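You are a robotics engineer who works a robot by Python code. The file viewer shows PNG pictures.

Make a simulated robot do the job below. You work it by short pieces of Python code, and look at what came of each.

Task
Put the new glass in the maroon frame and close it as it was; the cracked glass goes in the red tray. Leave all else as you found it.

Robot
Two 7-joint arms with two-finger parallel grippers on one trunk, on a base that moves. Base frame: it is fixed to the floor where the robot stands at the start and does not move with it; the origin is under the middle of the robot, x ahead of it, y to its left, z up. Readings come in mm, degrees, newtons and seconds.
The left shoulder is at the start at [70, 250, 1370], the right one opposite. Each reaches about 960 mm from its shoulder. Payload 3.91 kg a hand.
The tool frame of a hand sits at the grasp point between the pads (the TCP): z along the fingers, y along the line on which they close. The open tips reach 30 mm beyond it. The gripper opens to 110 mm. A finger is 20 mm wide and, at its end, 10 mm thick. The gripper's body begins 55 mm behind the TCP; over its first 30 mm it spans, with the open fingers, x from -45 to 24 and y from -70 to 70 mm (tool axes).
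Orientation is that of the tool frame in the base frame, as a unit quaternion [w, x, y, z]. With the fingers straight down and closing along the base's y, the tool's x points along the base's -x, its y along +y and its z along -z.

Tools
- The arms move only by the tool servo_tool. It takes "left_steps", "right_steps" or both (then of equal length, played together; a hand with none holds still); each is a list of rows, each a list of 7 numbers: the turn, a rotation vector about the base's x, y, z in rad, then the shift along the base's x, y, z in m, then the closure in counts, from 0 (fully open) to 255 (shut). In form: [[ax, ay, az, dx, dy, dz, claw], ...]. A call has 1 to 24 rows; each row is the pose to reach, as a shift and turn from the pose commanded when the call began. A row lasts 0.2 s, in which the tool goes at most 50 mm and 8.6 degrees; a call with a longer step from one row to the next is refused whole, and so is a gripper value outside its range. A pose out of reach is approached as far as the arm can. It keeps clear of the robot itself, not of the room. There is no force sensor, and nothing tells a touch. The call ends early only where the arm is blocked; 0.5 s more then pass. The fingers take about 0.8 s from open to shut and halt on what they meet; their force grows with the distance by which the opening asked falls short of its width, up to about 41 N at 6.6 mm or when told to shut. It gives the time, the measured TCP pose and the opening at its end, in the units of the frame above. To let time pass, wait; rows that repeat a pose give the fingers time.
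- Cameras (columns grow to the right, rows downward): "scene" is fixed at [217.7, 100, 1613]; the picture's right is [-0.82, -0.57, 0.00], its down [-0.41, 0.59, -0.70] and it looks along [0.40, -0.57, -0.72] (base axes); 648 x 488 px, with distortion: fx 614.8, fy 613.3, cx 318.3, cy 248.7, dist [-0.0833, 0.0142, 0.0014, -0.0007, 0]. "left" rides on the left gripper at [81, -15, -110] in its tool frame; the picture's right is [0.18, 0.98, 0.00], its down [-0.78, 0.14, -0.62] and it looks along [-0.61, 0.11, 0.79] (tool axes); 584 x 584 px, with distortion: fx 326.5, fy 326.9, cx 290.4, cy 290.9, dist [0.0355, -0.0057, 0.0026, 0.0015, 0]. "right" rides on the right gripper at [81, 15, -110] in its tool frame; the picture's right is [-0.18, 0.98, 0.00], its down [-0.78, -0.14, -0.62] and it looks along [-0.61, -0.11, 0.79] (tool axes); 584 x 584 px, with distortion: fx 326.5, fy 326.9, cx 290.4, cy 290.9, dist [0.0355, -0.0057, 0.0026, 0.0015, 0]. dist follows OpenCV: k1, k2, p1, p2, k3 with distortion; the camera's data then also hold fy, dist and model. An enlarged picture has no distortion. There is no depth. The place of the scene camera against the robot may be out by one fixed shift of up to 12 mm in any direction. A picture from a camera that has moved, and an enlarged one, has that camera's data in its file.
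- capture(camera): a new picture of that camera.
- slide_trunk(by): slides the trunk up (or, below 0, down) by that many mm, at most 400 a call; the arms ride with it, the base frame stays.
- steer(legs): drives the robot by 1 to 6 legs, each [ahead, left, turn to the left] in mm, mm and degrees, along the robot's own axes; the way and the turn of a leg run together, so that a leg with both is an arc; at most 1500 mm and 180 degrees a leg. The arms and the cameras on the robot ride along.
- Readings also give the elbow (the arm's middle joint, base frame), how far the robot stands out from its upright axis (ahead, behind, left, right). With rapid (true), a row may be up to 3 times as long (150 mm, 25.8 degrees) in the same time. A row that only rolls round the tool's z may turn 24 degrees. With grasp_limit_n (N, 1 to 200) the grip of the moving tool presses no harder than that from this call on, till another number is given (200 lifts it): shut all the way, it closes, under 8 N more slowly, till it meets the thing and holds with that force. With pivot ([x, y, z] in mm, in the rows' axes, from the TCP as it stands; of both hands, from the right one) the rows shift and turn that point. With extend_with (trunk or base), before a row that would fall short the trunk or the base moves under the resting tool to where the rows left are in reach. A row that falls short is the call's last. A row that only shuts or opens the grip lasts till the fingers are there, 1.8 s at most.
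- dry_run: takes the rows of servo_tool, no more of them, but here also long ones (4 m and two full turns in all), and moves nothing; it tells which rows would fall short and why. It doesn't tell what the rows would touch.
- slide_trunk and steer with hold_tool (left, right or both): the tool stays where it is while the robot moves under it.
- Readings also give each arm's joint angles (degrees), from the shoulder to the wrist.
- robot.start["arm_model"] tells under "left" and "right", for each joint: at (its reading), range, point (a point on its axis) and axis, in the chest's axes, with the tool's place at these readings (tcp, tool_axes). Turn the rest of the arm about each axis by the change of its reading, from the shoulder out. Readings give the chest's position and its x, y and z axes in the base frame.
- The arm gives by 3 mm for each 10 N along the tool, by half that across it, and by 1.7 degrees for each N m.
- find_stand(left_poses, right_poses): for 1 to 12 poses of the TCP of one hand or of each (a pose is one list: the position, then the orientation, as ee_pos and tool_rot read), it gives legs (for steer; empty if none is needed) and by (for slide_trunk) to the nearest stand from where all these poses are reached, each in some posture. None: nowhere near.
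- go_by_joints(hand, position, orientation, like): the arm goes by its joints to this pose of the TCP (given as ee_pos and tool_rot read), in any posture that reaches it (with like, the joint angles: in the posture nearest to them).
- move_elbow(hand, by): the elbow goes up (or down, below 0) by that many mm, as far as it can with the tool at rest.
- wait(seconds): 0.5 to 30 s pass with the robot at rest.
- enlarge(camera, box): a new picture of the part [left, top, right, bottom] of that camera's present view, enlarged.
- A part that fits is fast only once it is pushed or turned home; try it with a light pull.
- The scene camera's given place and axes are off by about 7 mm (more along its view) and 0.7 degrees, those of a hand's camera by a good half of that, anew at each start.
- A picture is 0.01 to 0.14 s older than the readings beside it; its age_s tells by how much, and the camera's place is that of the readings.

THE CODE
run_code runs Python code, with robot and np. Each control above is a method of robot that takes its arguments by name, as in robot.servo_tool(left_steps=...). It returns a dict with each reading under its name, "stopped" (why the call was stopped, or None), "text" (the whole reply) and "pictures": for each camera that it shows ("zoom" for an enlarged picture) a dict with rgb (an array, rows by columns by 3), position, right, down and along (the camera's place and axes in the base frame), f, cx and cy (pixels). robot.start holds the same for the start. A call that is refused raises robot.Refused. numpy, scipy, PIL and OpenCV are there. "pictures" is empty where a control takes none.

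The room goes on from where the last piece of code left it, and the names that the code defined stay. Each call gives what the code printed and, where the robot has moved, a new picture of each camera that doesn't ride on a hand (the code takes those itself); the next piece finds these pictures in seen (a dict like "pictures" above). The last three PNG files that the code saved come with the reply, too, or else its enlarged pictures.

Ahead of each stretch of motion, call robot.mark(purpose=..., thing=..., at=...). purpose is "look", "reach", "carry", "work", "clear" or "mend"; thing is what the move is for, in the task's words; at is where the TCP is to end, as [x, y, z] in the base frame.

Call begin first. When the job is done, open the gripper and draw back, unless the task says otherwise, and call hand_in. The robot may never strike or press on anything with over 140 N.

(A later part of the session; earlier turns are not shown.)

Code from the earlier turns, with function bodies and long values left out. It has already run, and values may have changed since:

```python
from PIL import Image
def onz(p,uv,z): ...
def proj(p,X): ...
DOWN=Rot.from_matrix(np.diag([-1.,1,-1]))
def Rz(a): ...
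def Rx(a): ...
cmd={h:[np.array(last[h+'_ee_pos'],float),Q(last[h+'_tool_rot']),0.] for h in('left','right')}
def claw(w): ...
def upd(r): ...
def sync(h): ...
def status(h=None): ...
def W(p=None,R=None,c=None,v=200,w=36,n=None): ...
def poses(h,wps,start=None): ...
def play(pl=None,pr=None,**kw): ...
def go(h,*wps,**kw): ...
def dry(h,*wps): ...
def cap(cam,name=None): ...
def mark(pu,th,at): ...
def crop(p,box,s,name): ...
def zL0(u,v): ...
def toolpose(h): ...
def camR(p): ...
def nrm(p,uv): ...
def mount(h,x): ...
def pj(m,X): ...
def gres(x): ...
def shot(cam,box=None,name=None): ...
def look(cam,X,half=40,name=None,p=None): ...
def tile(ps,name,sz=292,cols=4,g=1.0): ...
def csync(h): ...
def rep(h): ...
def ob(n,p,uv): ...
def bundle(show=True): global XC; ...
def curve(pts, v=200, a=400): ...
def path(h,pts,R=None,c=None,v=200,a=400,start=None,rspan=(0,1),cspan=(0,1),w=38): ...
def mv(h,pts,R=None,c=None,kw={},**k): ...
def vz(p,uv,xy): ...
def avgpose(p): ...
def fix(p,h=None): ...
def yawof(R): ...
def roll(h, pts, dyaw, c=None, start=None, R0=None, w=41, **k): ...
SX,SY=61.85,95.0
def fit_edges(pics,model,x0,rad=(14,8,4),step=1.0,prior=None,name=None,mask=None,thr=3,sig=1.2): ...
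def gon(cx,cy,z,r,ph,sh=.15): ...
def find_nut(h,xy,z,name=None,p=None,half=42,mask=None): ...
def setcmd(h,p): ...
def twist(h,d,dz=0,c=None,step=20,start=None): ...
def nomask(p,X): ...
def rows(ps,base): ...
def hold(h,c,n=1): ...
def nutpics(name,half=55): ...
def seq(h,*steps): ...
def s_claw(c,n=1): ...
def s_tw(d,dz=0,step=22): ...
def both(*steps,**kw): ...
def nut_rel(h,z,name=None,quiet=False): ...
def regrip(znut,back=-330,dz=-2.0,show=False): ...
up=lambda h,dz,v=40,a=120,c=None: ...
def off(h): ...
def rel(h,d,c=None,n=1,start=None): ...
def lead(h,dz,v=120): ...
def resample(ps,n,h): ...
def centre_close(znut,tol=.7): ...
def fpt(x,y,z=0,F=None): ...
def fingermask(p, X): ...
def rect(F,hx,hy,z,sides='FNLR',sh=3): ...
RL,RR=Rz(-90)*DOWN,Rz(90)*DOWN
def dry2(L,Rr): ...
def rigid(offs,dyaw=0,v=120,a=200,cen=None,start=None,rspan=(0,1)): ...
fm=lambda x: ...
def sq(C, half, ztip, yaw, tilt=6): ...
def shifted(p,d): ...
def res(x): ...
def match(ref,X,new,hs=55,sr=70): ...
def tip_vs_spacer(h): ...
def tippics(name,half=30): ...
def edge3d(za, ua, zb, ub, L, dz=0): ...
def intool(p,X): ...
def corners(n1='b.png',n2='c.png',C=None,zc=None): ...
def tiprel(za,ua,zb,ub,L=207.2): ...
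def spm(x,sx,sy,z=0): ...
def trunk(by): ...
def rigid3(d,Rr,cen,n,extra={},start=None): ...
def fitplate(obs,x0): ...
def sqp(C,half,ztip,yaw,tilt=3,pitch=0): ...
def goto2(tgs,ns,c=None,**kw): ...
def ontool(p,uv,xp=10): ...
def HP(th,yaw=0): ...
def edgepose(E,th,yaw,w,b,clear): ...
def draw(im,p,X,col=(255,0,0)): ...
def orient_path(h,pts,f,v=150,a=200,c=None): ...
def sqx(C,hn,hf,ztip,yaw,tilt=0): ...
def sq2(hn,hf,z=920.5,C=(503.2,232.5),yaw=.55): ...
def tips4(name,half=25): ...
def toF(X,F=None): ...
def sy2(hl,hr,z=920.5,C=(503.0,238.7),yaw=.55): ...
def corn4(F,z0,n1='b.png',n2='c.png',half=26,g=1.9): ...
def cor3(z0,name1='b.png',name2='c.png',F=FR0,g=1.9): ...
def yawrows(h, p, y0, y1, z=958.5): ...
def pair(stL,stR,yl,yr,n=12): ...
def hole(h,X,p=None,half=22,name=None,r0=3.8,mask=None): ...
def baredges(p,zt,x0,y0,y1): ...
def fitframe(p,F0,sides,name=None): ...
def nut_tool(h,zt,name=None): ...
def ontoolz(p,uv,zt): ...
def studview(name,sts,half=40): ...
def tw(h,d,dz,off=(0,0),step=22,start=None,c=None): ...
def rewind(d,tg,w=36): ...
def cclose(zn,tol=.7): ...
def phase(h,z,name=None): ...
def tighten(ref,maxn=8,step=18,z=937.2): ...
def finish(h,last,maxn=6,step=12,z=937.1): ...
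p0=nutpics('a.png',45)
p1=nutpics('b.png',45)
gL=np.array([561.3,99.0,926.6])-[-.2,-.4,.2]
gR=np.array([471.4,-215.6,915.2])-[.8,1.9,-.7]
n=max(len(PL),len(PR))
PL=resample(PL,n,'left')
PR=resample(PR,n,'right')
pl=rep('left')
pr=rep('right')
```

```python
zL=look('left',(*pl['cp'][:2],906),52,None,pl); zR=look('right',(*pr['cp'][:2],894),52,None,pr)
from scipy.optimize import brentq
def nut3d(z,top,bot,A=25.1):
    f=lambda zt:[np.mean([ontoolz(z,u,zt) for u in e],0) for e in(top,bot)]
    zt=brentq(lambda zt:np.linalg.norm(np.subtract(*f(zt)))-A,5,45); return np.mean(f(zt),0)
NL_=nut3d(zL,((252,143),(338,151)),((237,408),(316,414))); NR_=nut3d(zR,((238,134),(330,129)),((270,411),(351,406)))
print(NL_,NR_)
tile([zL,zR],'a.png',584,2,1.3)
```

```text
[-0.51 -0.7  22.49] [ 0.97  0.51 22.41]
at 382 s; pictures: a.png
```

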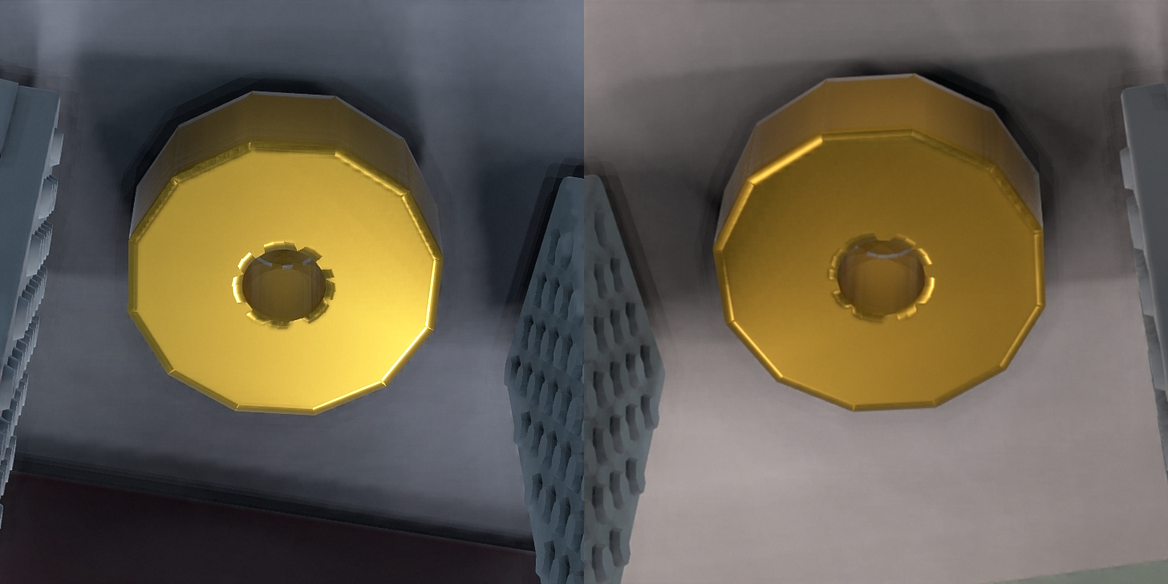

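```python
pL=cmd['left'][0]+[-.7,-.4,-.7]; pR=cmd['right'][0]+[-.5,-1.0,-1.0]
play([(pL,RL,claw(31)),(pL,RL,255)],[(pR,RR,claw(31)),(pR,RR,255)])
FW=(500.8,-38.8,-.5)
sL=fpt(SX,SY,982,FW); sR=fpt(-SX,-SY,982,FW)
OFR=np.array([.6,2.4,-.6]); OFL=np.array([-.9,.3,-.2])
mark('carry','nuts',sR-[0,0,20])
PR=roll('right',[cmd['right'][0]+[0,0,70],sR-OFR+[0,0,8],sR-OFR],125,w=75,v=110,a=160,rspan=(.15,.95))
PL=roll('left',[cmd['left'][0]+[0,0,60],sL-OFL+[0,0,8],sL-OFL],180,w=85,v=110,a=160,rspan=(.2,1))
print(len(PL),len(PR)); n=max(len(PL),len(PR)); PL=resample(PL,n,'left'); PR=resample(PR,n,'right')
for a,b in zip(PL,PR): print(a[0].round(0),round((a[1]*DOWN.inv()).as_rotvec(degrees=True)[2]),b[0].round(0))
t=robot.dry_run(left_steps=rows(PL,cmd['left']),right_steps=rows(PR,cmd['right']))['text']; print(t)
if t.startswith('every'):
    play(PL,PR,rapid=True)
    pl=rep('left'); pr=rep('right')
    Image.fromarray(np.clip(np.hstack([pl['rgb'],pr['rgb']])*1.15,0,255).astype('uint8')).save('a.png')
    zs=studview('b.png',[(SX,SY),(-SX,-SY)],52)
```

```text
14 11
[561.  99. 927.] -90 [ 470. -218.  917.]
[561.  99. 930.] -90 [ 470. -218.  922.]
[561.  99. 936.] -87 [ 470. -218.  931.]
[561.  99. 943.] -71 [ 470. -218.  943.]
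[561.  99. 953.] -55 [ 470. -217.  958.]
[561.  98. 964.] -39 [ 467. -211.  972.]
[561.  95. 975.] -23 [ 463. -200.  981.]
[562.  88. 984.] -6 [ 457. -186.  986.]
[563.  78. 988.] 10 [ 452. -172.  988.]
[563.  68. 989.] 26 [ 446. -158.  989.]
[564.  60. 989.] 42 [ 442. -147.  989.]
[564.  56. 986.] 58 [ 439. -139.  987.]
[564.  55. 983.] 74 [ 438. -136.  985.]
[564.  55. 982.] 90 [ 438. -136.  983.]
every row is in reach
left cam [563.31  55.69 983.32] cam-cmd [-1.07  0.33  1.12] read-cmd [-1.48  0.94  1.  ] rot [ 0.1  -0.43 -0.25] w 23.1 j [58.9, -11.9, -75.4, 60.8, 52.8, -91.6, 157.8] t 386.3
right cam [ 437.93 -134.36  982.5 ] cam-cmd [ 0.41  1.3  -0.1 ] read-cmd [ 0.18  0.96 -0.9 ] rot [ 0.01  0.32 -0.06] w 23.1 j [37.0, 70.7, -61.0, 117.6, 65.6, -78.3, -169.9] t 386.3
at 386 s; pictures: scene, a.png, b.png
```

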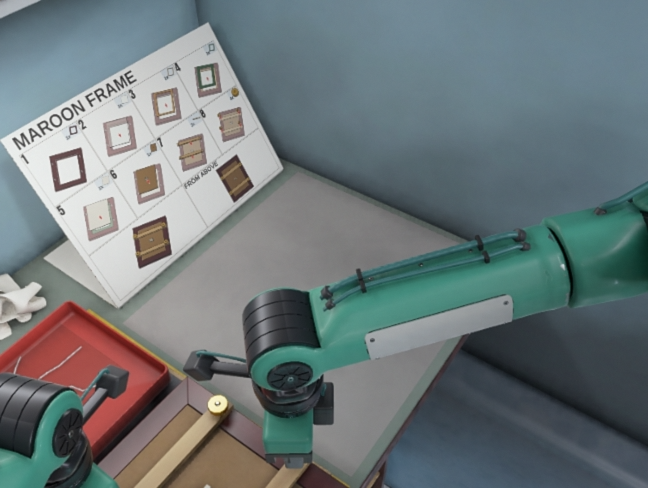

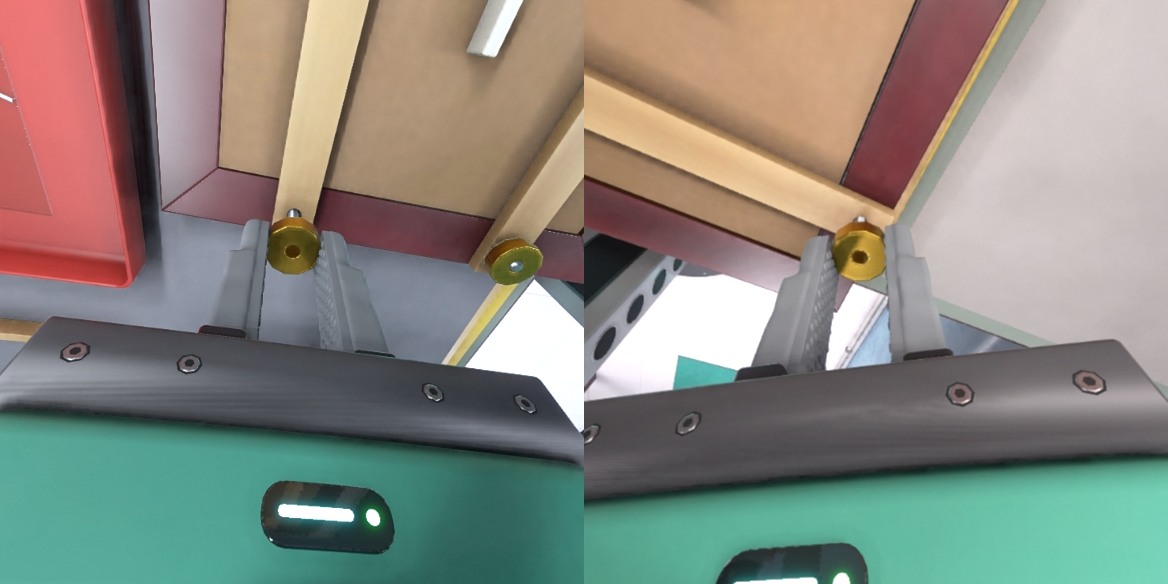

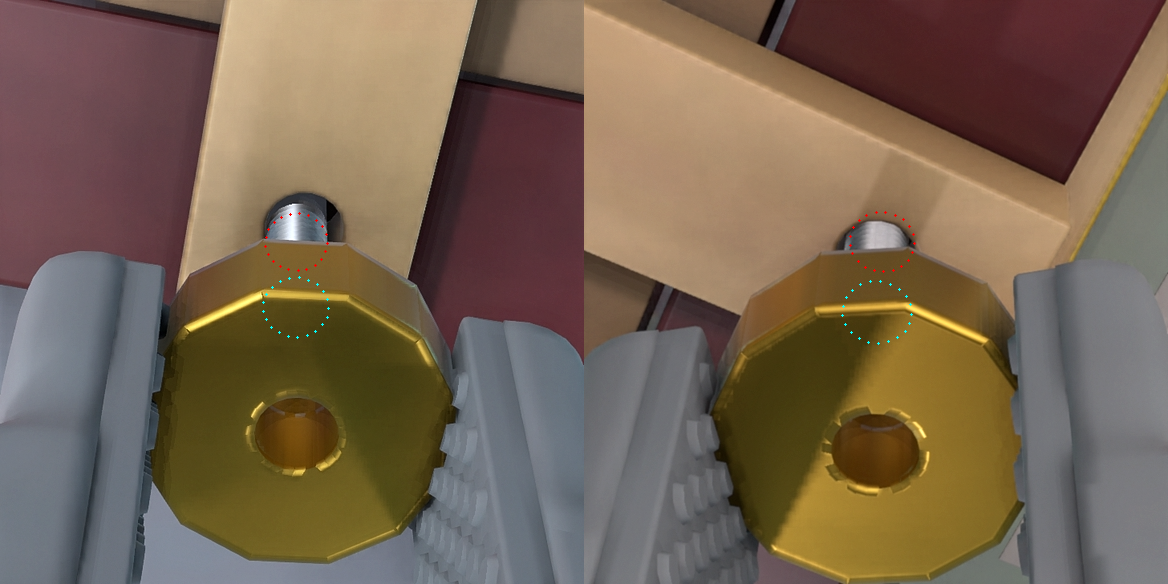

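```python
NT={'left':nut3d(zs[0],((262,290),(349,294)),((251,557),(328,562))),'right':nut3d(zs[1],((232,307),(327,302)),((264,581),(346,577)))}; print(NT)
DL={}
for h,z,uv in(('left',zs[0],(297,233)),('right',zs[1],(294,251))):
    S=onz(z,uv,924.4); N=z['cp']+z['cR'].apply(NT[h]+[0,0,12]); DL[h]=np.r_[(S-N)[:2],0]; print(h,'stud',S,'nut bottom',N,'move',DL[h])
print(sL,sR)
a=look('left',fpt(104.55,80,916,FW),22,None,pl); b=look('left',fpt(135.2,109.5,916,FW),22,None,pl); c=look('right',fpt(-104.55,-80,916,FW),22,None,pr); d=look('left',fpt(-SX,SY,938,FW),22,None,pl)
tile([a,b,c,d],'a.png',584,2,1.3)
print(proj(a,fpt(104.55,80,916,FW)),proj(b,fpt(135.2,109.5,916,FW)),proj(c,fpt(-104.55,-80,916,FW)),proj(d,fpt(-SX,SY,939.4,FW)))
```

```text
{'left': array([ 1.  ,  0.01, 21.76]), 'right': array([ 0.24, -0.06, 23.2 ])}
left stud [563.55  54.7  924.4 ] nut bottom [563.55  54.75 949.56] move [ 0.   -0.05  0.  ]
right stud [ 437.12 -133.3   924.4 ] nut bottom [ 437.9  -134.16  947.29] move [-0.78  0.86  0.  ]
[563.48  55.66 982.  ] [ 438.12 -133.26  982.  ]
[[291.95 302.39]] [[292.66 299.11]] [[304.8  304.83]] [[322.59 317.97]]
at 386 s; pictures: a.png
```

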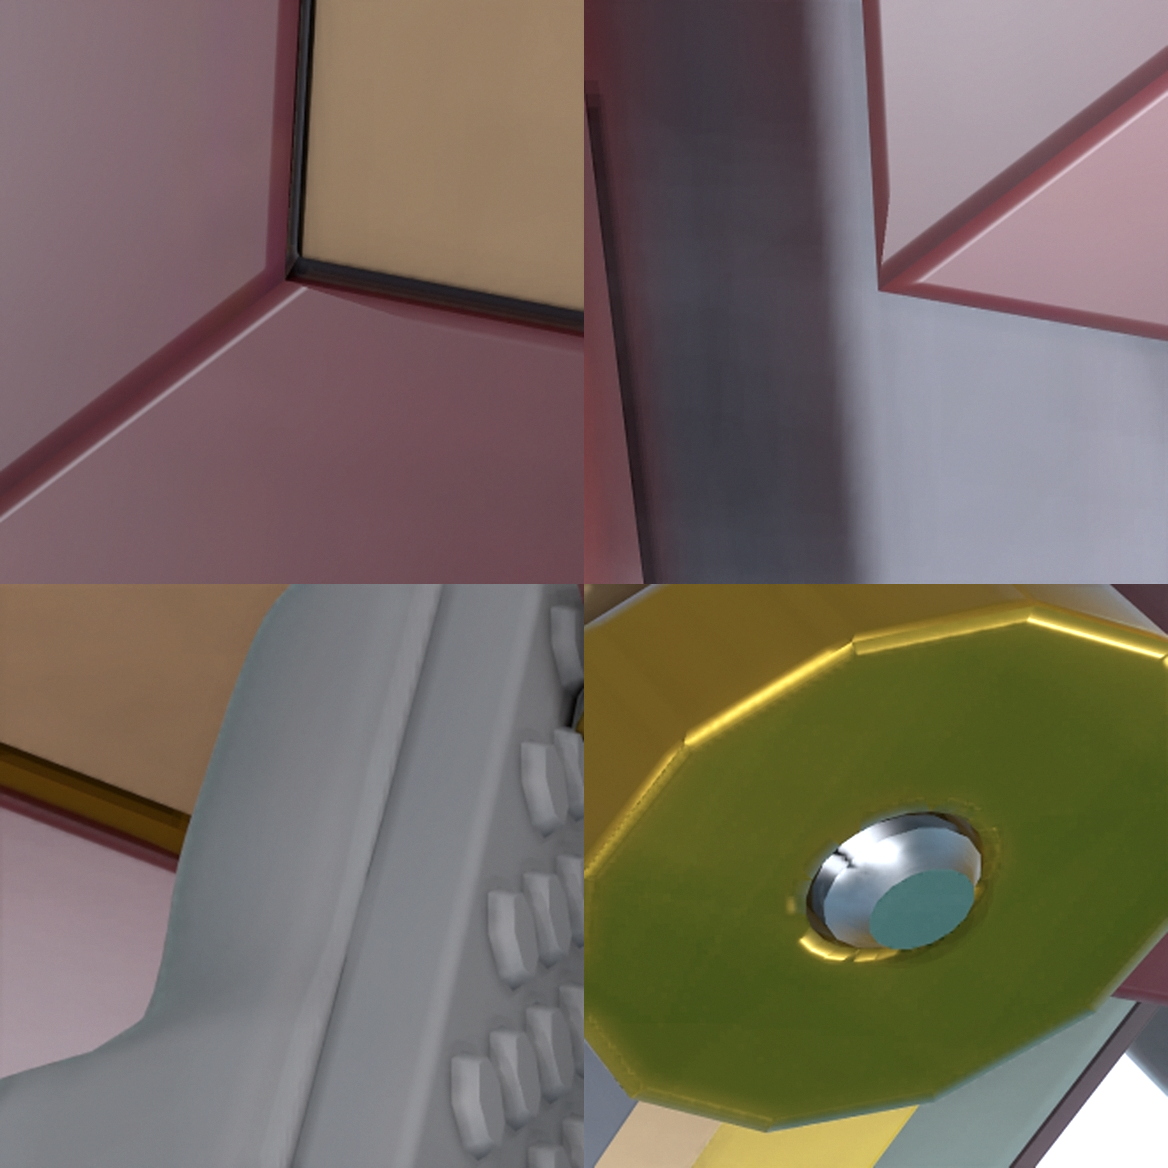

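```python
DL={'left':np.array([0,.1,0]),'right':np.array([-.8,1.0,0])}
mark('carry','nuts',cmd['right'][0]+DL['right']+[0,0,-19])
P={h:[(cmd[h][0]+DL[h]+[0,0,-z],cmd[h][1],255) for z in(2,4.5,7,9.5,11.5,13.5)] for h in cmd}
play(P['left'],P['right'])
p0=nutpics('a.png',45)
ok=all(p['cp'][2]-cmd[p['cam']][0][2]<2.2 for p in p0); print(ok)
if ok:
    play(rel('left',[0,0,961.2-cmd['left'][0][2]],n=4),rel('right',[0,0,963.0-cmd['right'][0][2]],n=4))
    ps=nutpics('b.png',45)
```

```text
left cam [563.34  56.12 967.53] cam-cmd [-1.03  0.66 -1.17] read-cmd [-1.28  1.24 -0.6 ] rot [ 0.27 -0.23 -0.26] w 23.1 j [58.1, -12.3, -75.8, 59.1, 52.2, -90.3, 157.0] t 387.9
right cam [ 436.3  -133.6   968.34] cam-cmd [-0.42  1.06 -0.76] read-cmd [-1.62  1.26 -0.9 ] rot [ 0.08  0.44 -0.19] w 23.1 j [36.1, 69.9, -61.7, 116.7, 64.4, -77.4, -169.6] t 387.9
True
left cam [563.22  56.01 961.41] cam-cmd [-1.16  0.55  0.21] read-cmd [-1.38  0.74 -0.1 ] rot [ 0.28 -0.34 -0.14] w 22.9 j [57.6, -12.4, -76.0, 58.4, 51.8, -89.6, 156.6] t 389.1
right cam [ 437.03 -133.4   962.28] cam-cmd [ 0.31  1.26 -0.72] read-cmd [ 0.38  1.86 -1.2 ] rot [-0.06  0.47 -0.18] w 23.1 j [35.7, 69.5, -62.0, 116.1, 63.8, -76.9, -169.7] t 389.1
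at 389 s; pictures: scene, a.png, b.png
```

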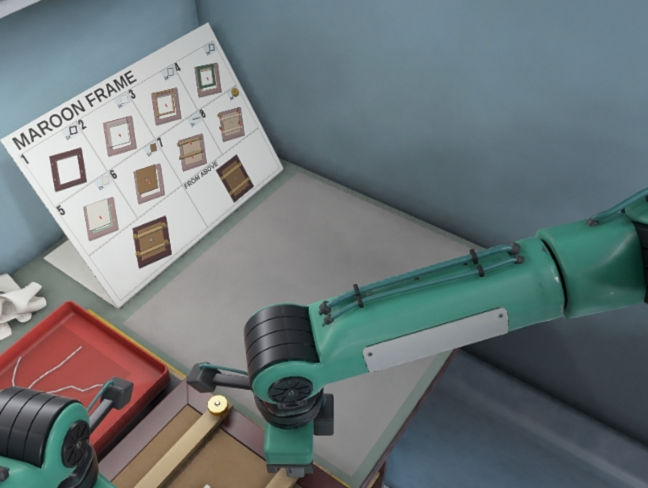

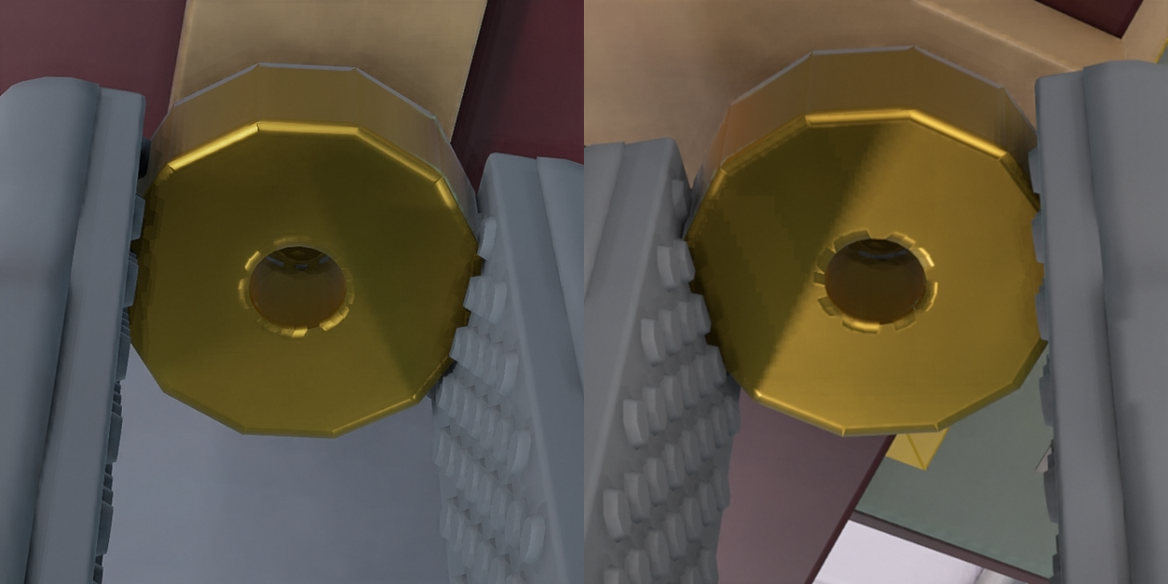

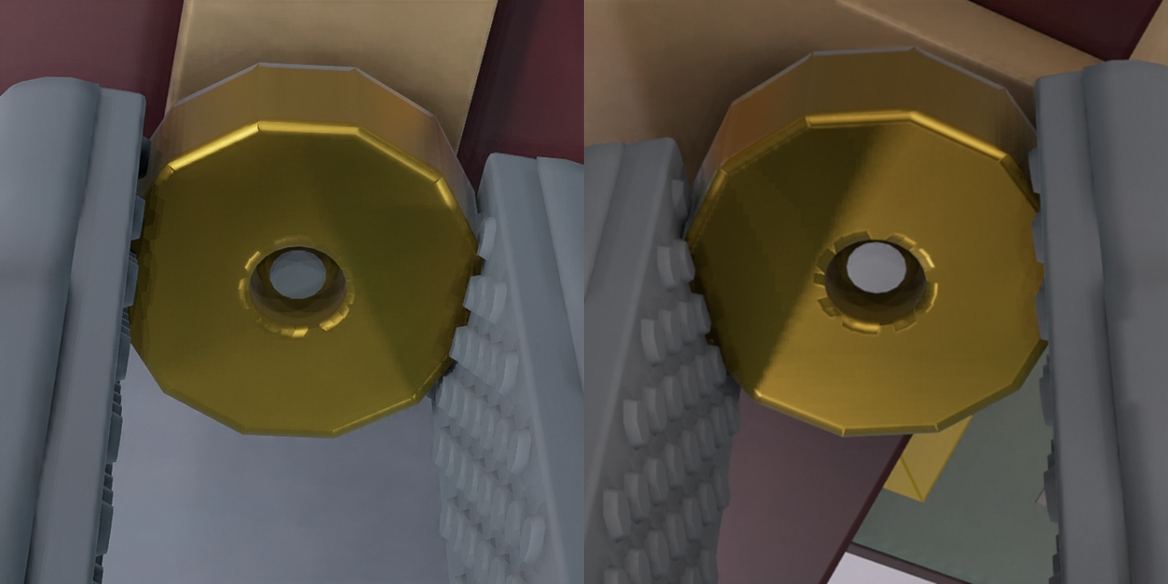

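```python
off={}
for h,z,tip in(('left',ps[0],(297,273)),('right',ps[1],(292,267))):
    t=intool(z,onz(z,tip,939.4)); off[h]=(t[0],0); print(h,t)
mark('work','nuts',cmd['right'][0])
P={}
for h,dz in(('left',-.8),('right',-1.5)):
    st=[cmd[h][0]+[0,0,dz],cmd[h][1],255]; P[h]=[tuple(st)]+tw(h,-330,-.9,off[h],start=st)
play(P['left'],P['right'])
ps=nutpics('b.png',45)
```

```text
left [ 1.94 -0.23 22.  ]
right [ 1.41  0.12 22.87]
left cam [562.66  56.   960.54] cam-cmd [-0.74  0.81  1.04] read-cmd [-1.11  1.3   0.8 ] rot [ 0.27 -0.37 -0.2 ] w 22.9 j [73.2, -12.3, -102.0, 58.2, 79.5, -74.6, -166.4] t 392.7
right cam [ 436.53 -134.27  961.65] cam-cmd [-0.75  0.86  1.05] read-cmd [-0.68  1.13  0.1 ] rot [0.08 0.35 0.2 ] w 23.1 j [7.5, 54.8, -22.8, 115.8, 53.2, -94.4, 148.6] t 392.7
at 393 s; pictures: scene, b.png
```

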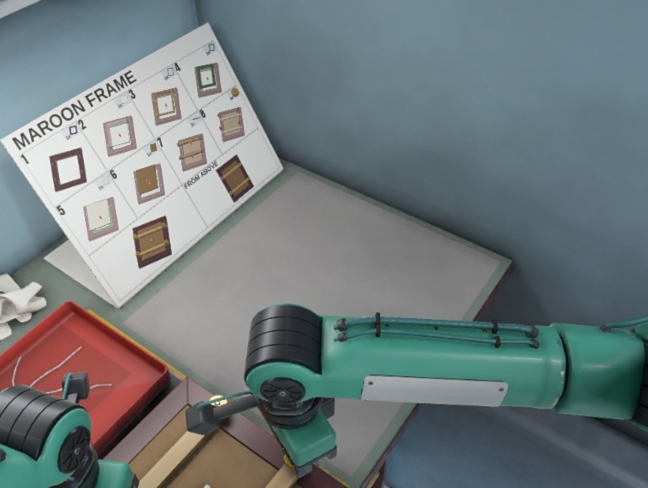

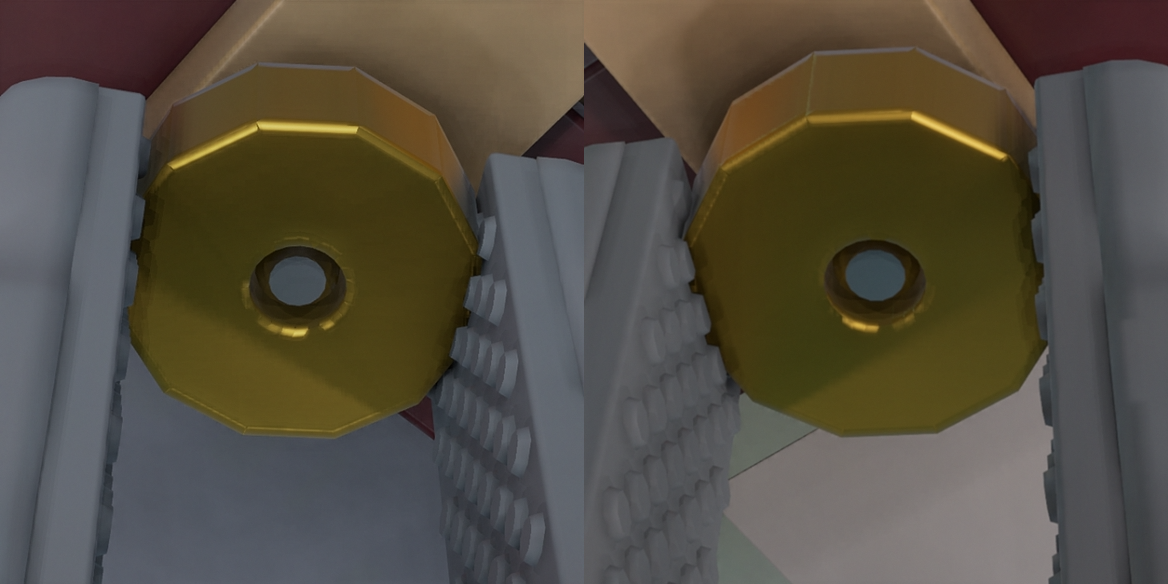

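```python
SLt=onz(ps[0],(297,280),939.4); SRt=onz(ps[1],(291,275),939.4); print(SLt,SRt)
mark('work','nuts',cmd['right'][0])
allp=[]
for k,zn in enumerate((940.3,939.3,938.4)):
    rewind(330,{'left':[SLt[0]+1.0,SLt[1]-.6,960.3],'right':[SRt[0]+.1,SRt[1]-1.1,960.8]} if k==0 else {})
    P=cclose({'left':zn,'right':zn},1.1)
    for h in cmd: P[h]+=tw(h,-330,-.9,start=P[h][-1])
    play(P['left'],P['right'])
    ps=nutpics('b.png',45); allp+=ps
tile(allp,'b.png',390,2,1.3)
```

```text
[563.94  54.58 939.4 ] [ 436.92 -133.17  939.4 ]
left nut [563.77  53.96] r 12.66 ph 22.3 e 0.47 rel [0.65 0.42] tool [-0.25 -0.51 19.61]
right nut [ 436.95 -133.35] r 12.70 ph 12.8 e 0.86 rel [ 0.21 -1.2 ] tool [-0.42  1.17 20.34]
left cam [562.61  53.97 959.97] cam-cmd [-2.33 -0.01  0.57] read-cmd [-2.24  0.22 -0.1 ] rot [ 0.48 -0.36 -0.23] w 24.4 j [73.3, -12.7, -102.3, 57.7, 79.7, -74.5, -166.6] t 400.8
right cam [ 437.19 -133.9   959.38] cam-cmd [-0.04  1.57 -0.52] read-cmd [ 0.27  2.87 -0.7 ] rot [ 0.    0.21 -0.29] w 24.7 j [7.4, 54.8, -23.0, 115.8, 52.9, -94.0, 149.2] t 400.8
left nut [564.49  54.23] r 12.65 ph 23.1 e 0.47 rel [0.3  0.87] tool [-0.81 -0.27 19.51]
right nut [ 438.54 -133.33] r 12.68 ph 13.3 e 1.34 rel [ 0.25 -0.49] tool [-0.04  0.53 19.98]
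left cam [564.82  53.9  958.82] cam-cmd [-0.11 -0.08  0.32] read-cmd [-0.14  0.52  0.5 ] rot [ 0.37 -0.43 -0.16] w 24.5 j [73.3, -12.7, -102.5, 57.5, 79.9, -74.2, -166.6] t 409.0
right cam [ 437.84 -133.01  958.29] cam-cmd [ 0.61  2.46 -0.71] read-cmd [ 0.47  2.77 -0.9 ] rot [ 0.29 -0.02 -0.17] w 24.6 j [7.8, 55.7, -24.2, 115.8, 53.5, -92.8, 149.8] t 409.0
left nut [564.62  54.45] r 12.68 ph 21.5 e 0.54 rel [0.23 0.3 ] tool [-0.23 -0.11 19.42]
right nut [ 437.87 -133.21] r 12.62 ph 12.8 e 1.18 rel [ 0.56 -0.63] tool [ 0.12  0.84 20.56]
left cam [564.16  53.96 957.49] cam-cmd [-0.78 -0.02 -0.11] read-cmd [-0.84  0.02 -0.6 ] rot [ 0.22 -0.2  -0.2 ] w 23.1 j [73.4, -12.6, -102.8, 57.6, 80.3, -73.9, -166.6] t 417.3
right cam [ 437.56 -133.48  957.33] cam-cmd [ 0.33  1.99 -0.77] read-cmd [ 0.07  2.47 -0.7 ] rot [ 0.09 -0.01 -0.35] w 23.2 j [7.9, 55.6, -24.2, 115.7, 53.3, -93.0, 149.9] t 417.3
at 417 s; pictures: scene, b.png
```

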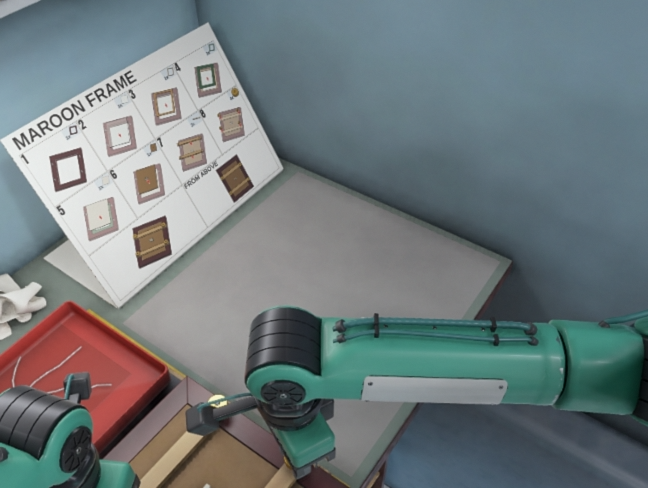

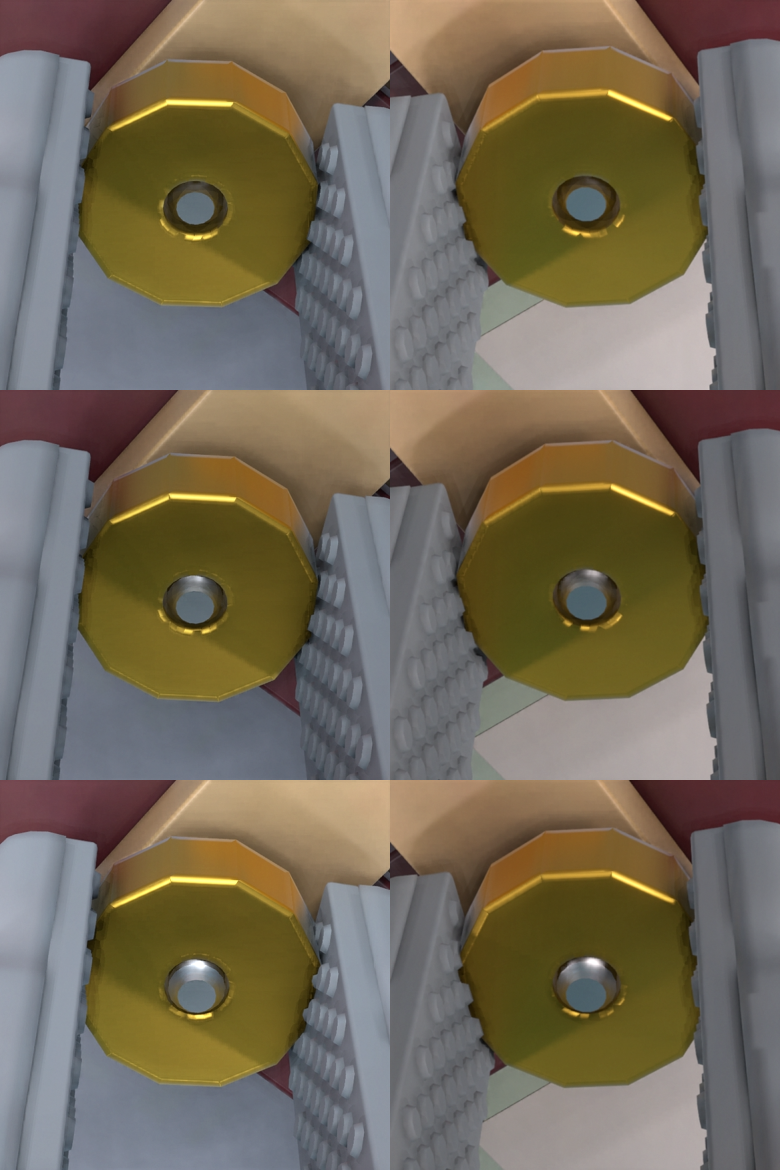

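```python
mark('work','nuts',cmd['right'][0])
rewind(240,{})
P=cclose({'left':937.5,'right':937.5},1.1)
for h in cmd: P[h]+=tw(h,-120,-.33,start=P[h][-1])
play(P['left'],P['right'])
lastph={h:phase(h,937.2)[0] for h in cmd}; act={h:0 for h in cmd}; pics={}
for k in range(8):
    hs=[h for h in cmd if act[h]<2]
    if not hs: break
    P={h:(tw(h,-14,-.02) if h in hs else None) for h in cmd}; play(P['left'],P['right'])
    for h in hs:
        ph,yaw,pics[h]=phase(h,937.1); d=(lastph[h]-ph+6)%30-6; lastph[h]=ph; print('     %s nut turned %.1f'%(h,d))
        act[h]=act[h]+1 if d<3 else 0
print(act); tile([pics['left'],pics['right']],'b.png',584,2,1.2)
```

```text
left nut [563.57  55.01] r 12.26 ph 21.9 e 0.25 rel [-0.5   0.07] tool [ 0.42  0.19 19.92]
right nut [ 437.87 -134.62] r 13.03 ph 12.8 e 0.24 rel [ 0.45 -0.15] tool [ 0.45 -0.32 19.64]
left c [563.8  54.6] r 12.66 e 0.37 world ph 23.2 in hand 23.4 yaw -120.3 lag -0.26 w 24.3
right c [ 437.9 -134.1] r 12.37 e 0.16 world ph 13.3 in hand 8.4 yaw 4.8 lag -0.16 w 24.6
left c [563.4  53.9] r 12.73 e 0.41 world ph 17.2 in hand 1.6 yaw -134.4 lag -0.42 w 23.8
     left nut turned 6.0
right c [ 437.9 -134.4] r 12.44 e 0.07 world ph 11.7 in hand 20.7 yaw -9.0 lag -0.04 w 23.2
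     right nut turned 1.6
left c [564.   53.8] r 12.77 e 0.23 world ph 9.4 in hand 7.3 yaw -147.8 lag 0.18 w 23.2
     left nut turned 7.7
right c [ 437.5 -134.3] r 12.33 e 0.12 world ph 29.3 in hand 22.1 yaw -22.8 lag 0.20 w 23.1
     right nut turned 12.4
left c [565.1  54.3] r 12.35 e 0.26 world ph 26.7 in hand 8.2 yaw -161.5 lag 0.49 w 23.2
     left nut turned 12.8
right c [ 436.7 -133.6] r 12.34 e 0.15 world ph 17.7 in hand 23.9 yaw -36.2 lag 0.77 w 23.1
     right nut turned 11.6
left c [565.4  54.7] r 12.41 e 0.39 world ph 15.4 in hand 10.6 yaw -175.2 lag 0.81 w 23.4
     left nut turned 11.3
right c [ 436.1 -132.5] r 12.74 e 0.52 world ph 6.2 in hand 26.4 yaw -50.1 lag 0.86 w 23.5
     right nut turned 11.5
left c [565.9  52.7] r 12.36 e 0.36 world ph 13.8 in hand 23.5 yaw 170.3 lag 0.32 w 24.3
     left nut turned 1.6
numpy/_core/fromnumeric.py:3860: RuntimeWarning: Mean of empty slice.
  return _methods._mean(a, axis=axis, dtype=dtype,
numpy/_core/_methods.py:144: RuntimeWarning: invalid value encountered in scalar divide
  ret = ret.dtype.type(ret / rcount)
right c [  77089.9 -110398.2] r 98422.93 e nan world ph 4.9 in hand 9.8 yaw -64.9 lag 0.11 w 24.9
     right nut turned 1.3
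left c [953.4 280.7] r 133.24 e nan world ph 29.5 in hand 23.3 yaw 156.3 lag 0.26 w 24.3
     left nut turned 14.2
right c [ 437.4 -134.6] r 13.00 e nan world ph 0.0 in hand 19.0 yaw -79.0 lag -0.02 w 24.4
     right nut turned 4.9
left c [563.4  55.8] r 13.00 e nan world ph 0.0 in hand 7.8 yaw 142.2 lag 0.16 w 23.1
     left nut turned -0.5
right c [ 438.3 -130.9] r 12.10 e 0.10 world ph 5.8 in hand 8.0 yaw -92.2 lag 0.84 w 23.2
     right nut turned -5.8
left c [ 805.4 -548.5] r 413.27 e nan world ph 0.0 in hand 21.3 yaw 128.7 lag 0.75 w 24.0
     left nut turned -0.0
right c [ 436.9 -132.7] r 12.75 e 0.25 world ph 2.6 in hand 18.9 yaw -106.3 lag 0.69 w 24.2
     right nut turned 3.2
{'left': 2, 'right': 0}
at 429 s; pictures: scene, b.png
```

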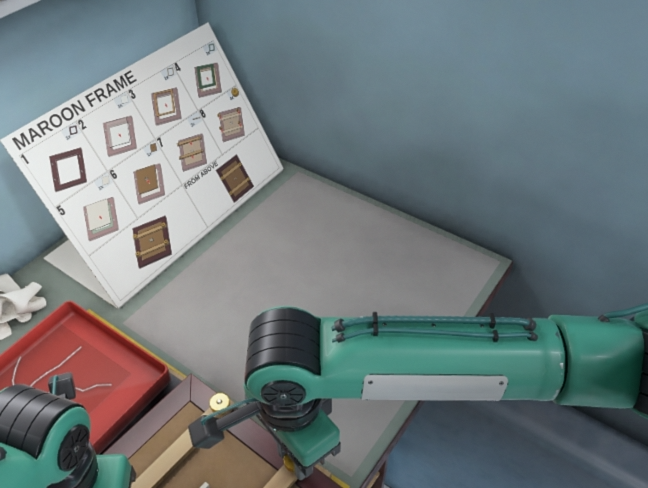

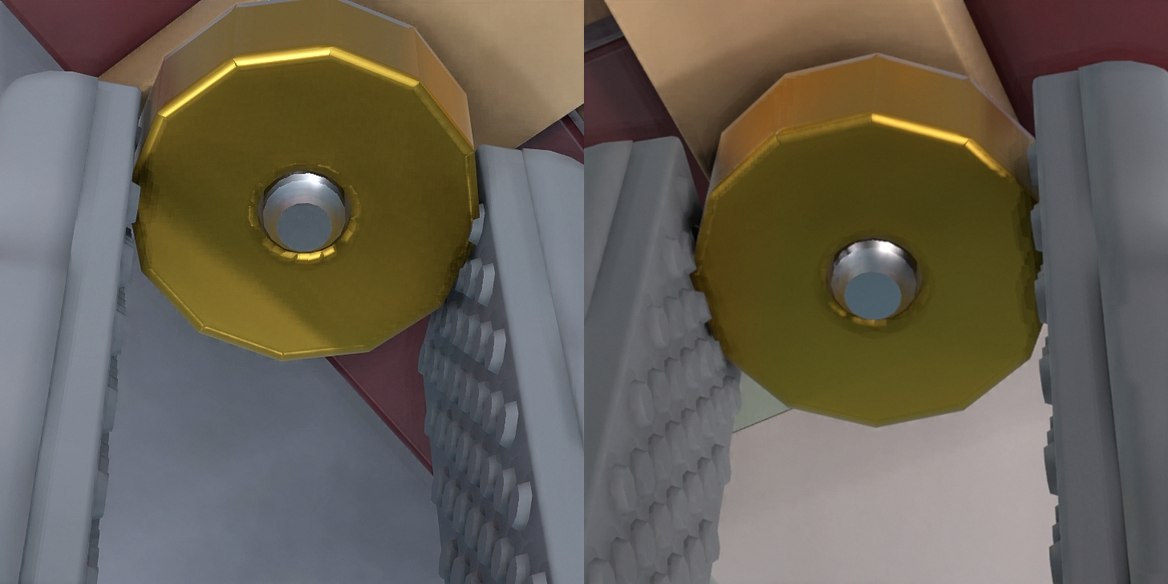

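```python
zl=pics['left']; zr=pics['right']
for z,vs,tip in((zl,[(235,58),(331,47),(419,81),(279,360)],(303,227)),(zr,[(289,113),(385,138),(292,427)],(289,296))):
    T=onz(z,tip,939.4); print('tip',T,[round(float(np.degrees(np.arctan2(*(onz(z,v,937.1)-T)[1::-1]))%30),1) for v in vs])
    if z is zl: TL=T
    else: TR=T
d=TL-TR; yw=np.degrees(np.arctan2(d[1],d[0])-np.arctan2(SY,SX)); FW=(*((TL+TR)/2)[:2],yw); print(FW,np.linalg.norm(d))
mark('work','nuts',cmd['right'][0]+[0,0,4])
p0=nutpics('a.png',55)
play(rel('left',[0,0,4],n=2),rel('right',[0,0,4],n=2))
p1=nutpics('a.png',55)
play(rel('left',[0,0,-4],n=2),rel('right',[0,0,-4],n=2))
tile(p0+p1,'a.png',500,2,1.3)
pl=shot('left'); pr=shot('right')
Image.fromarray(np.clip(np.hstack([pl['rgb'],pr['rgb']])*1.15,0,255).astype('uint8')).save('b.png')
```

```text
tip [571.86  51.05 939.4 ] [10.8, 11.0, 11.3, 11.4]
tip [ 437.11 -132.38  939.4 ] [2.4, 2.7, 2.6]
(np.float64(504.4842578018379), np.float64(-40.662041230734516), np.float64(-3.2337772983298407)) 227.60386555594255
left cam [567.13  56.16 957.  ] cam-cmd [ 2.19  2.19 -0.11] read-cmd [1.96 2.92 0.39] rot [ 0.59 -0.31  0.75] w 24.0 j [72.8, -12.6, -101.7, 57.2, 79.0, -74.9, -158.2] t 428.7
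right cam [ 436.8  -133.65  957.25] cam-cmd [-0.42  1.82 -0.36] read-cmd [-0.83  2.37 -0.71] rot [0.08 0.35 0.69] w 24.2 j [8.7, 56.5, -25.6, 115.8, 54.2, -92.3, 141.6] t 428.7
left cam [566.11  54.16 959.84] cam-cmd [ 1.18  0.18 -1.27] read-cmd [ 1.46  1.52 -1.11] rot [ 0.86 -0.36  0.45] w 24.0 j [73.1, -12.6, -101.5, 57.5, 79.0, -75.4, -158.2] t 429.5
right cam [ 436.77 -133.74  959.31] cam-cmd [-0.46  1.73 -2.3 ] read-cmd [-0.43  1.67 -2.51] rot [-0.04  0.49  0.35] w 24.2 j [8.8, 56.6, -25.5, 116.1, 54.2, -92.8, 142.1] t 429.5
at 430 s; pictures: scene, a.png, b.png
```

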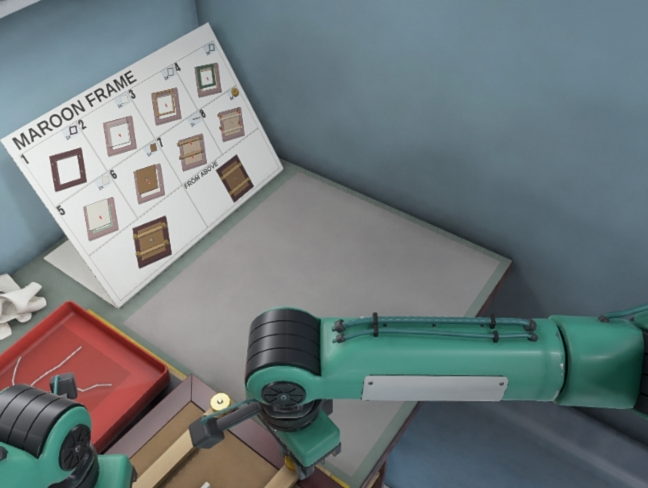

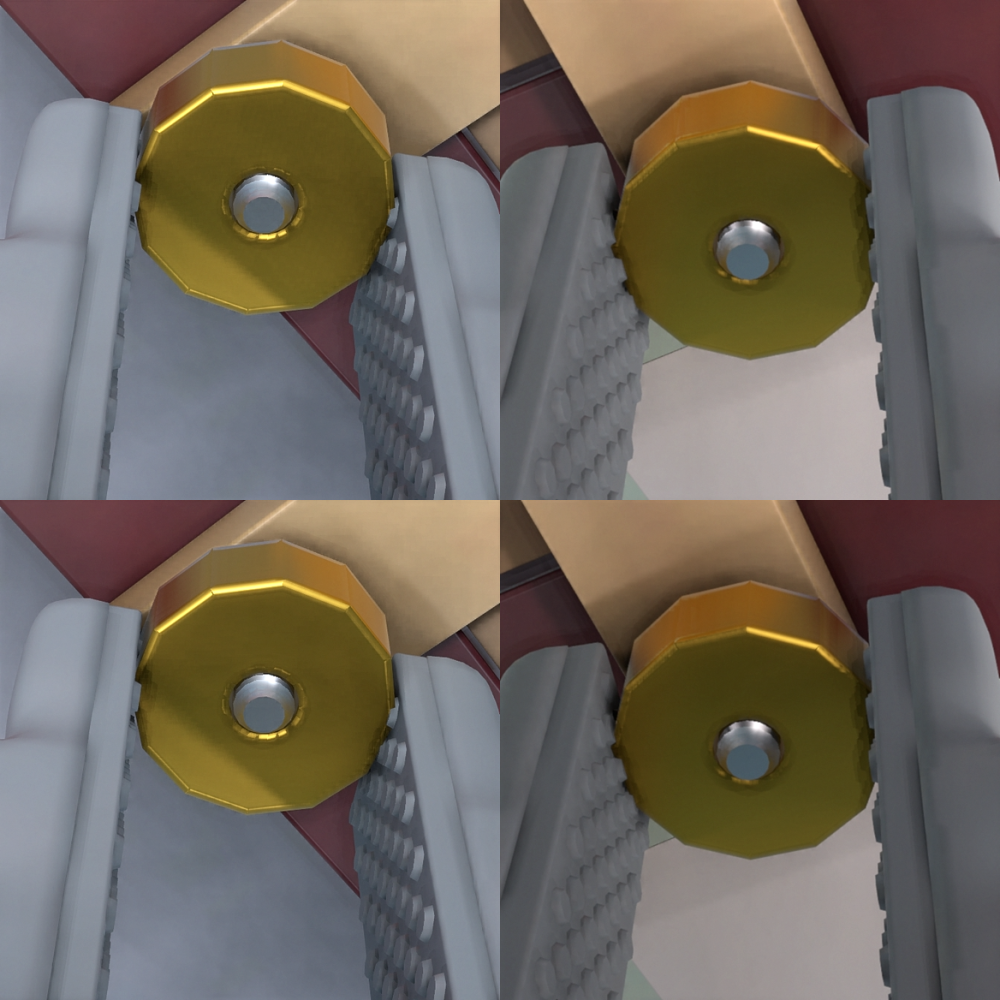

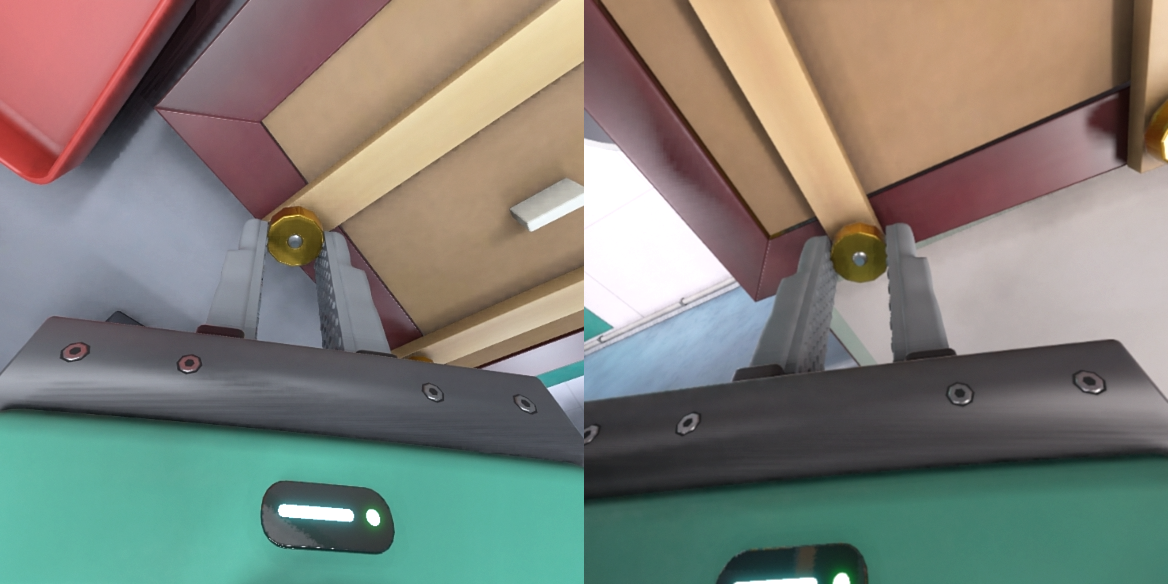

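```python
mark('clear','nuts',[470,300,1080])
both(s_claw(claw(38)))
FW=tuple(float(v) for v in FW)
gT=np.array([FW[0],FW[1],947.9])-[.3,2.0,-.6]; RT=Rz(-90+FW[2])*DOWN
PL=roll('left',[cmd['left'][0]+[0,0,40],np.array([540,180,1050.]),np.array([470,300,1080.])],141,w=70,v=220,a=320,rspan=(.2,1))
PR=path('right',[cmd['right'][0]+[0,0,32],gT+[0,0,42],gT+[0,0,22]],RT,claw(38),v=75,a=140,rspan=(.2,.9))
print(len(PL),len(PR)); n=max(len(PL),len(PR)); PL+=[PL[-1]]*(n-len(PL)); PR+=[PR[-1]]*(n-len(PR))
for a,b in zip(PL,PR): print(a[0].round(0),round((a[1]*DOWN.inv()).as_rotvec(degrees=True)[2]),b[0].round(0))
t=robot.dry_run(left_steps=rows(PL,cmd['left']),right_steps=rows(PR,cmd['right']))['text']; print(t)
if t.startswith('every'):
    mark('reach','maroon frame',gT)
    play(PL,PR,rapid=True)
    pl=rep('left'); pr=rep('right')
    Image.fromarray(np.clip(np.hstack([pl['rgb'],pr['rgb']])*1.15,0,255).astype('uint8')).save('a.png')
    z=look('right',(FW[0],FW[1],925),40,None,pr); im=z['rgb'].copy()
    for a_,b_ in rect(FW,2.85,11.75,931,sh=0): draw(im,z,np.linspace(a_,b_,12))
    Image.fromarray(im).save('b.png')
```

```text
13 13
[565.  54. 961.] 128 [ 437. -135.  960.]
[565.  54. 974.] 128 [ 437. -135.  968.]
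[563.  62. 994.] 133 [ 439. -133.  981.]
[ 559.   86. 1010.] 147 [ 447. -122.  987.]
[ 552.  118. 1024.] 161 [ 455. -111.  989.]
[ 546.  150. 1037.] 174 [464. -99. 990.]
[ 536.  181. 1049.] -172 [472. -87. 990.]
[ 521.  212. 1058.] -159 [481. -75. 990.]
[ 504.  242. 1065.] -145 [489. -63. 990.]
[ 489.  267. 1072.] -132 [498. -52. 988.]
[ 479.  285. 1076.] -118 [504. -43. 981.]
[ 472.  296. 1079.] -105 [504. -43. 973.]
[ 470.  300. 1080.] -91 [504. -43. 970.]
every row is in reach
left cam [ 470.12  299.77 1081.57] cam-cmd [ 0.12 -0.23  1.57] read-cmd [-0.3 -0.1  1.9] rot [-0.12  0.37 -0.13] w 37.9 j [77.4, 28.3, -91.5, 114.2, 77.1, -87.6, -4.8] t 435.2
right cam [504.84 -40.31 971.38] cam-cmd [0.66 2.35 0.88] read-cmd [0.42 2.66 0.9 ] rot [-0.03  0.14  0.02] w 38.4 j [25.5, 43.0, -37.3, 109.0, 49.8, -100.7, 133.9] t 435.2
at 435 s; pictures: scene, a.png, b.png
```

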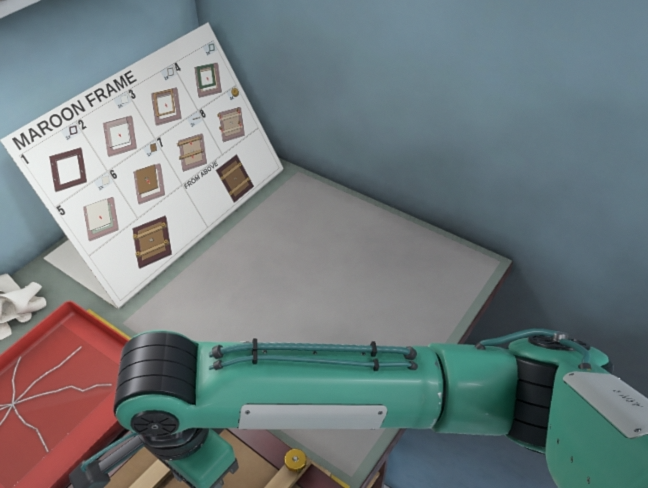

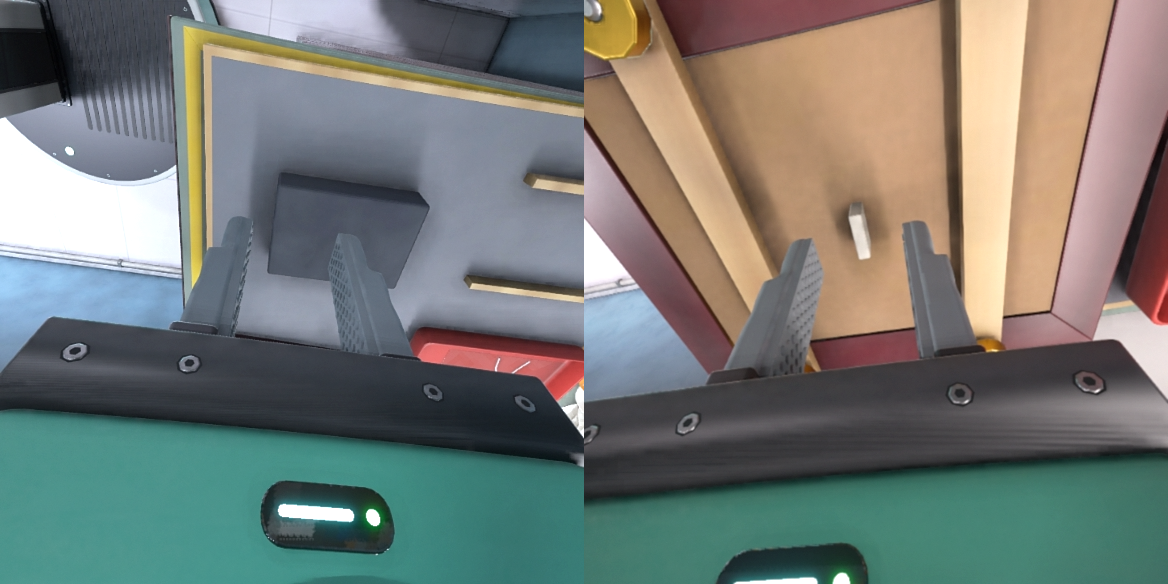

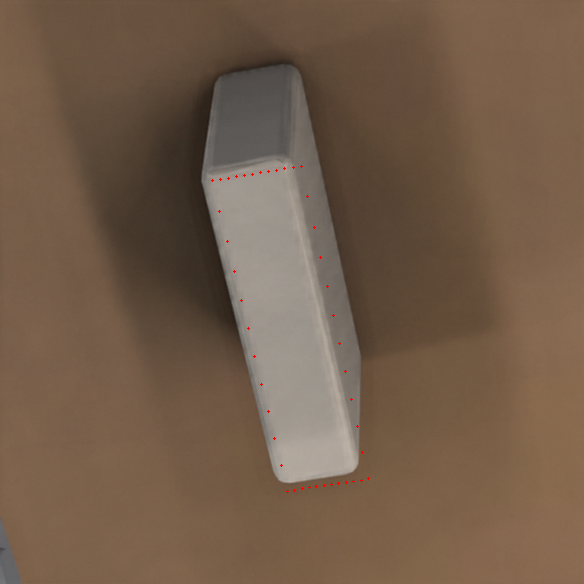

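```python
g=cmd['right'][0]+[-1.0,.3,-22.6]
mark('reach','maroon frame',g)
ps_=path('right',[g],RT,claw(22),v=50,a=100); ps_=[(p,R,claw(30) if i==0 else claw(20)) for i,(p,R,c) in enumerate(ps_)]
play(None,ps_+[(g,RT,claw(10)),(g,RT,255)])
p0=rep('right')
mark('carry','maroon frame',[546.3,-489.5,934.5])
mv('right',[g+[0,0,28]],RT,255,v=45,a=70)
pr=rep('right')
Image.fromarray(np.clip(np.hstack([p0['rgb'],pr['rgb']])*1.15,0,255).astype('uint8')).save('a.png')
print(robot.dry_run(right_steps=rows([(np.array([508,-270,976.]),RT,255),(np.array([546.3,-489.5,970.]),Rz(-90+1.55)*DOWN,255),(np.array([546.3,-489.5,934.]),Rz(-90+1.55)*DOWN,255)],cmd['right']))['text'])
```

```text
right cam [504.27 -39.58 947.87] cam-cmd [ 1.09  2.78 -0.03] read-cmd [0.42 2.96 0.8 ] rot [ 0.27  0.33 -0.03] w 5.3 j [24.0, 42.5, -38.0, 107.2, 48.3, -98.2, 133.0] t 437.2
right cam [503.91 -39.59 974.5 ] cam-cmd [ 0.73  2.77 -1.4 ] read-cmd [ 0.22  2.96 -1.8 ] rot [0.24 0.3  0.01] w 5.3 j [25.4, 42.9, -36.7, 109.7, 50.1, -101.6, 134.1] t 438.8
every row is in reach
at 439 s; pictures: scene, a.png
```

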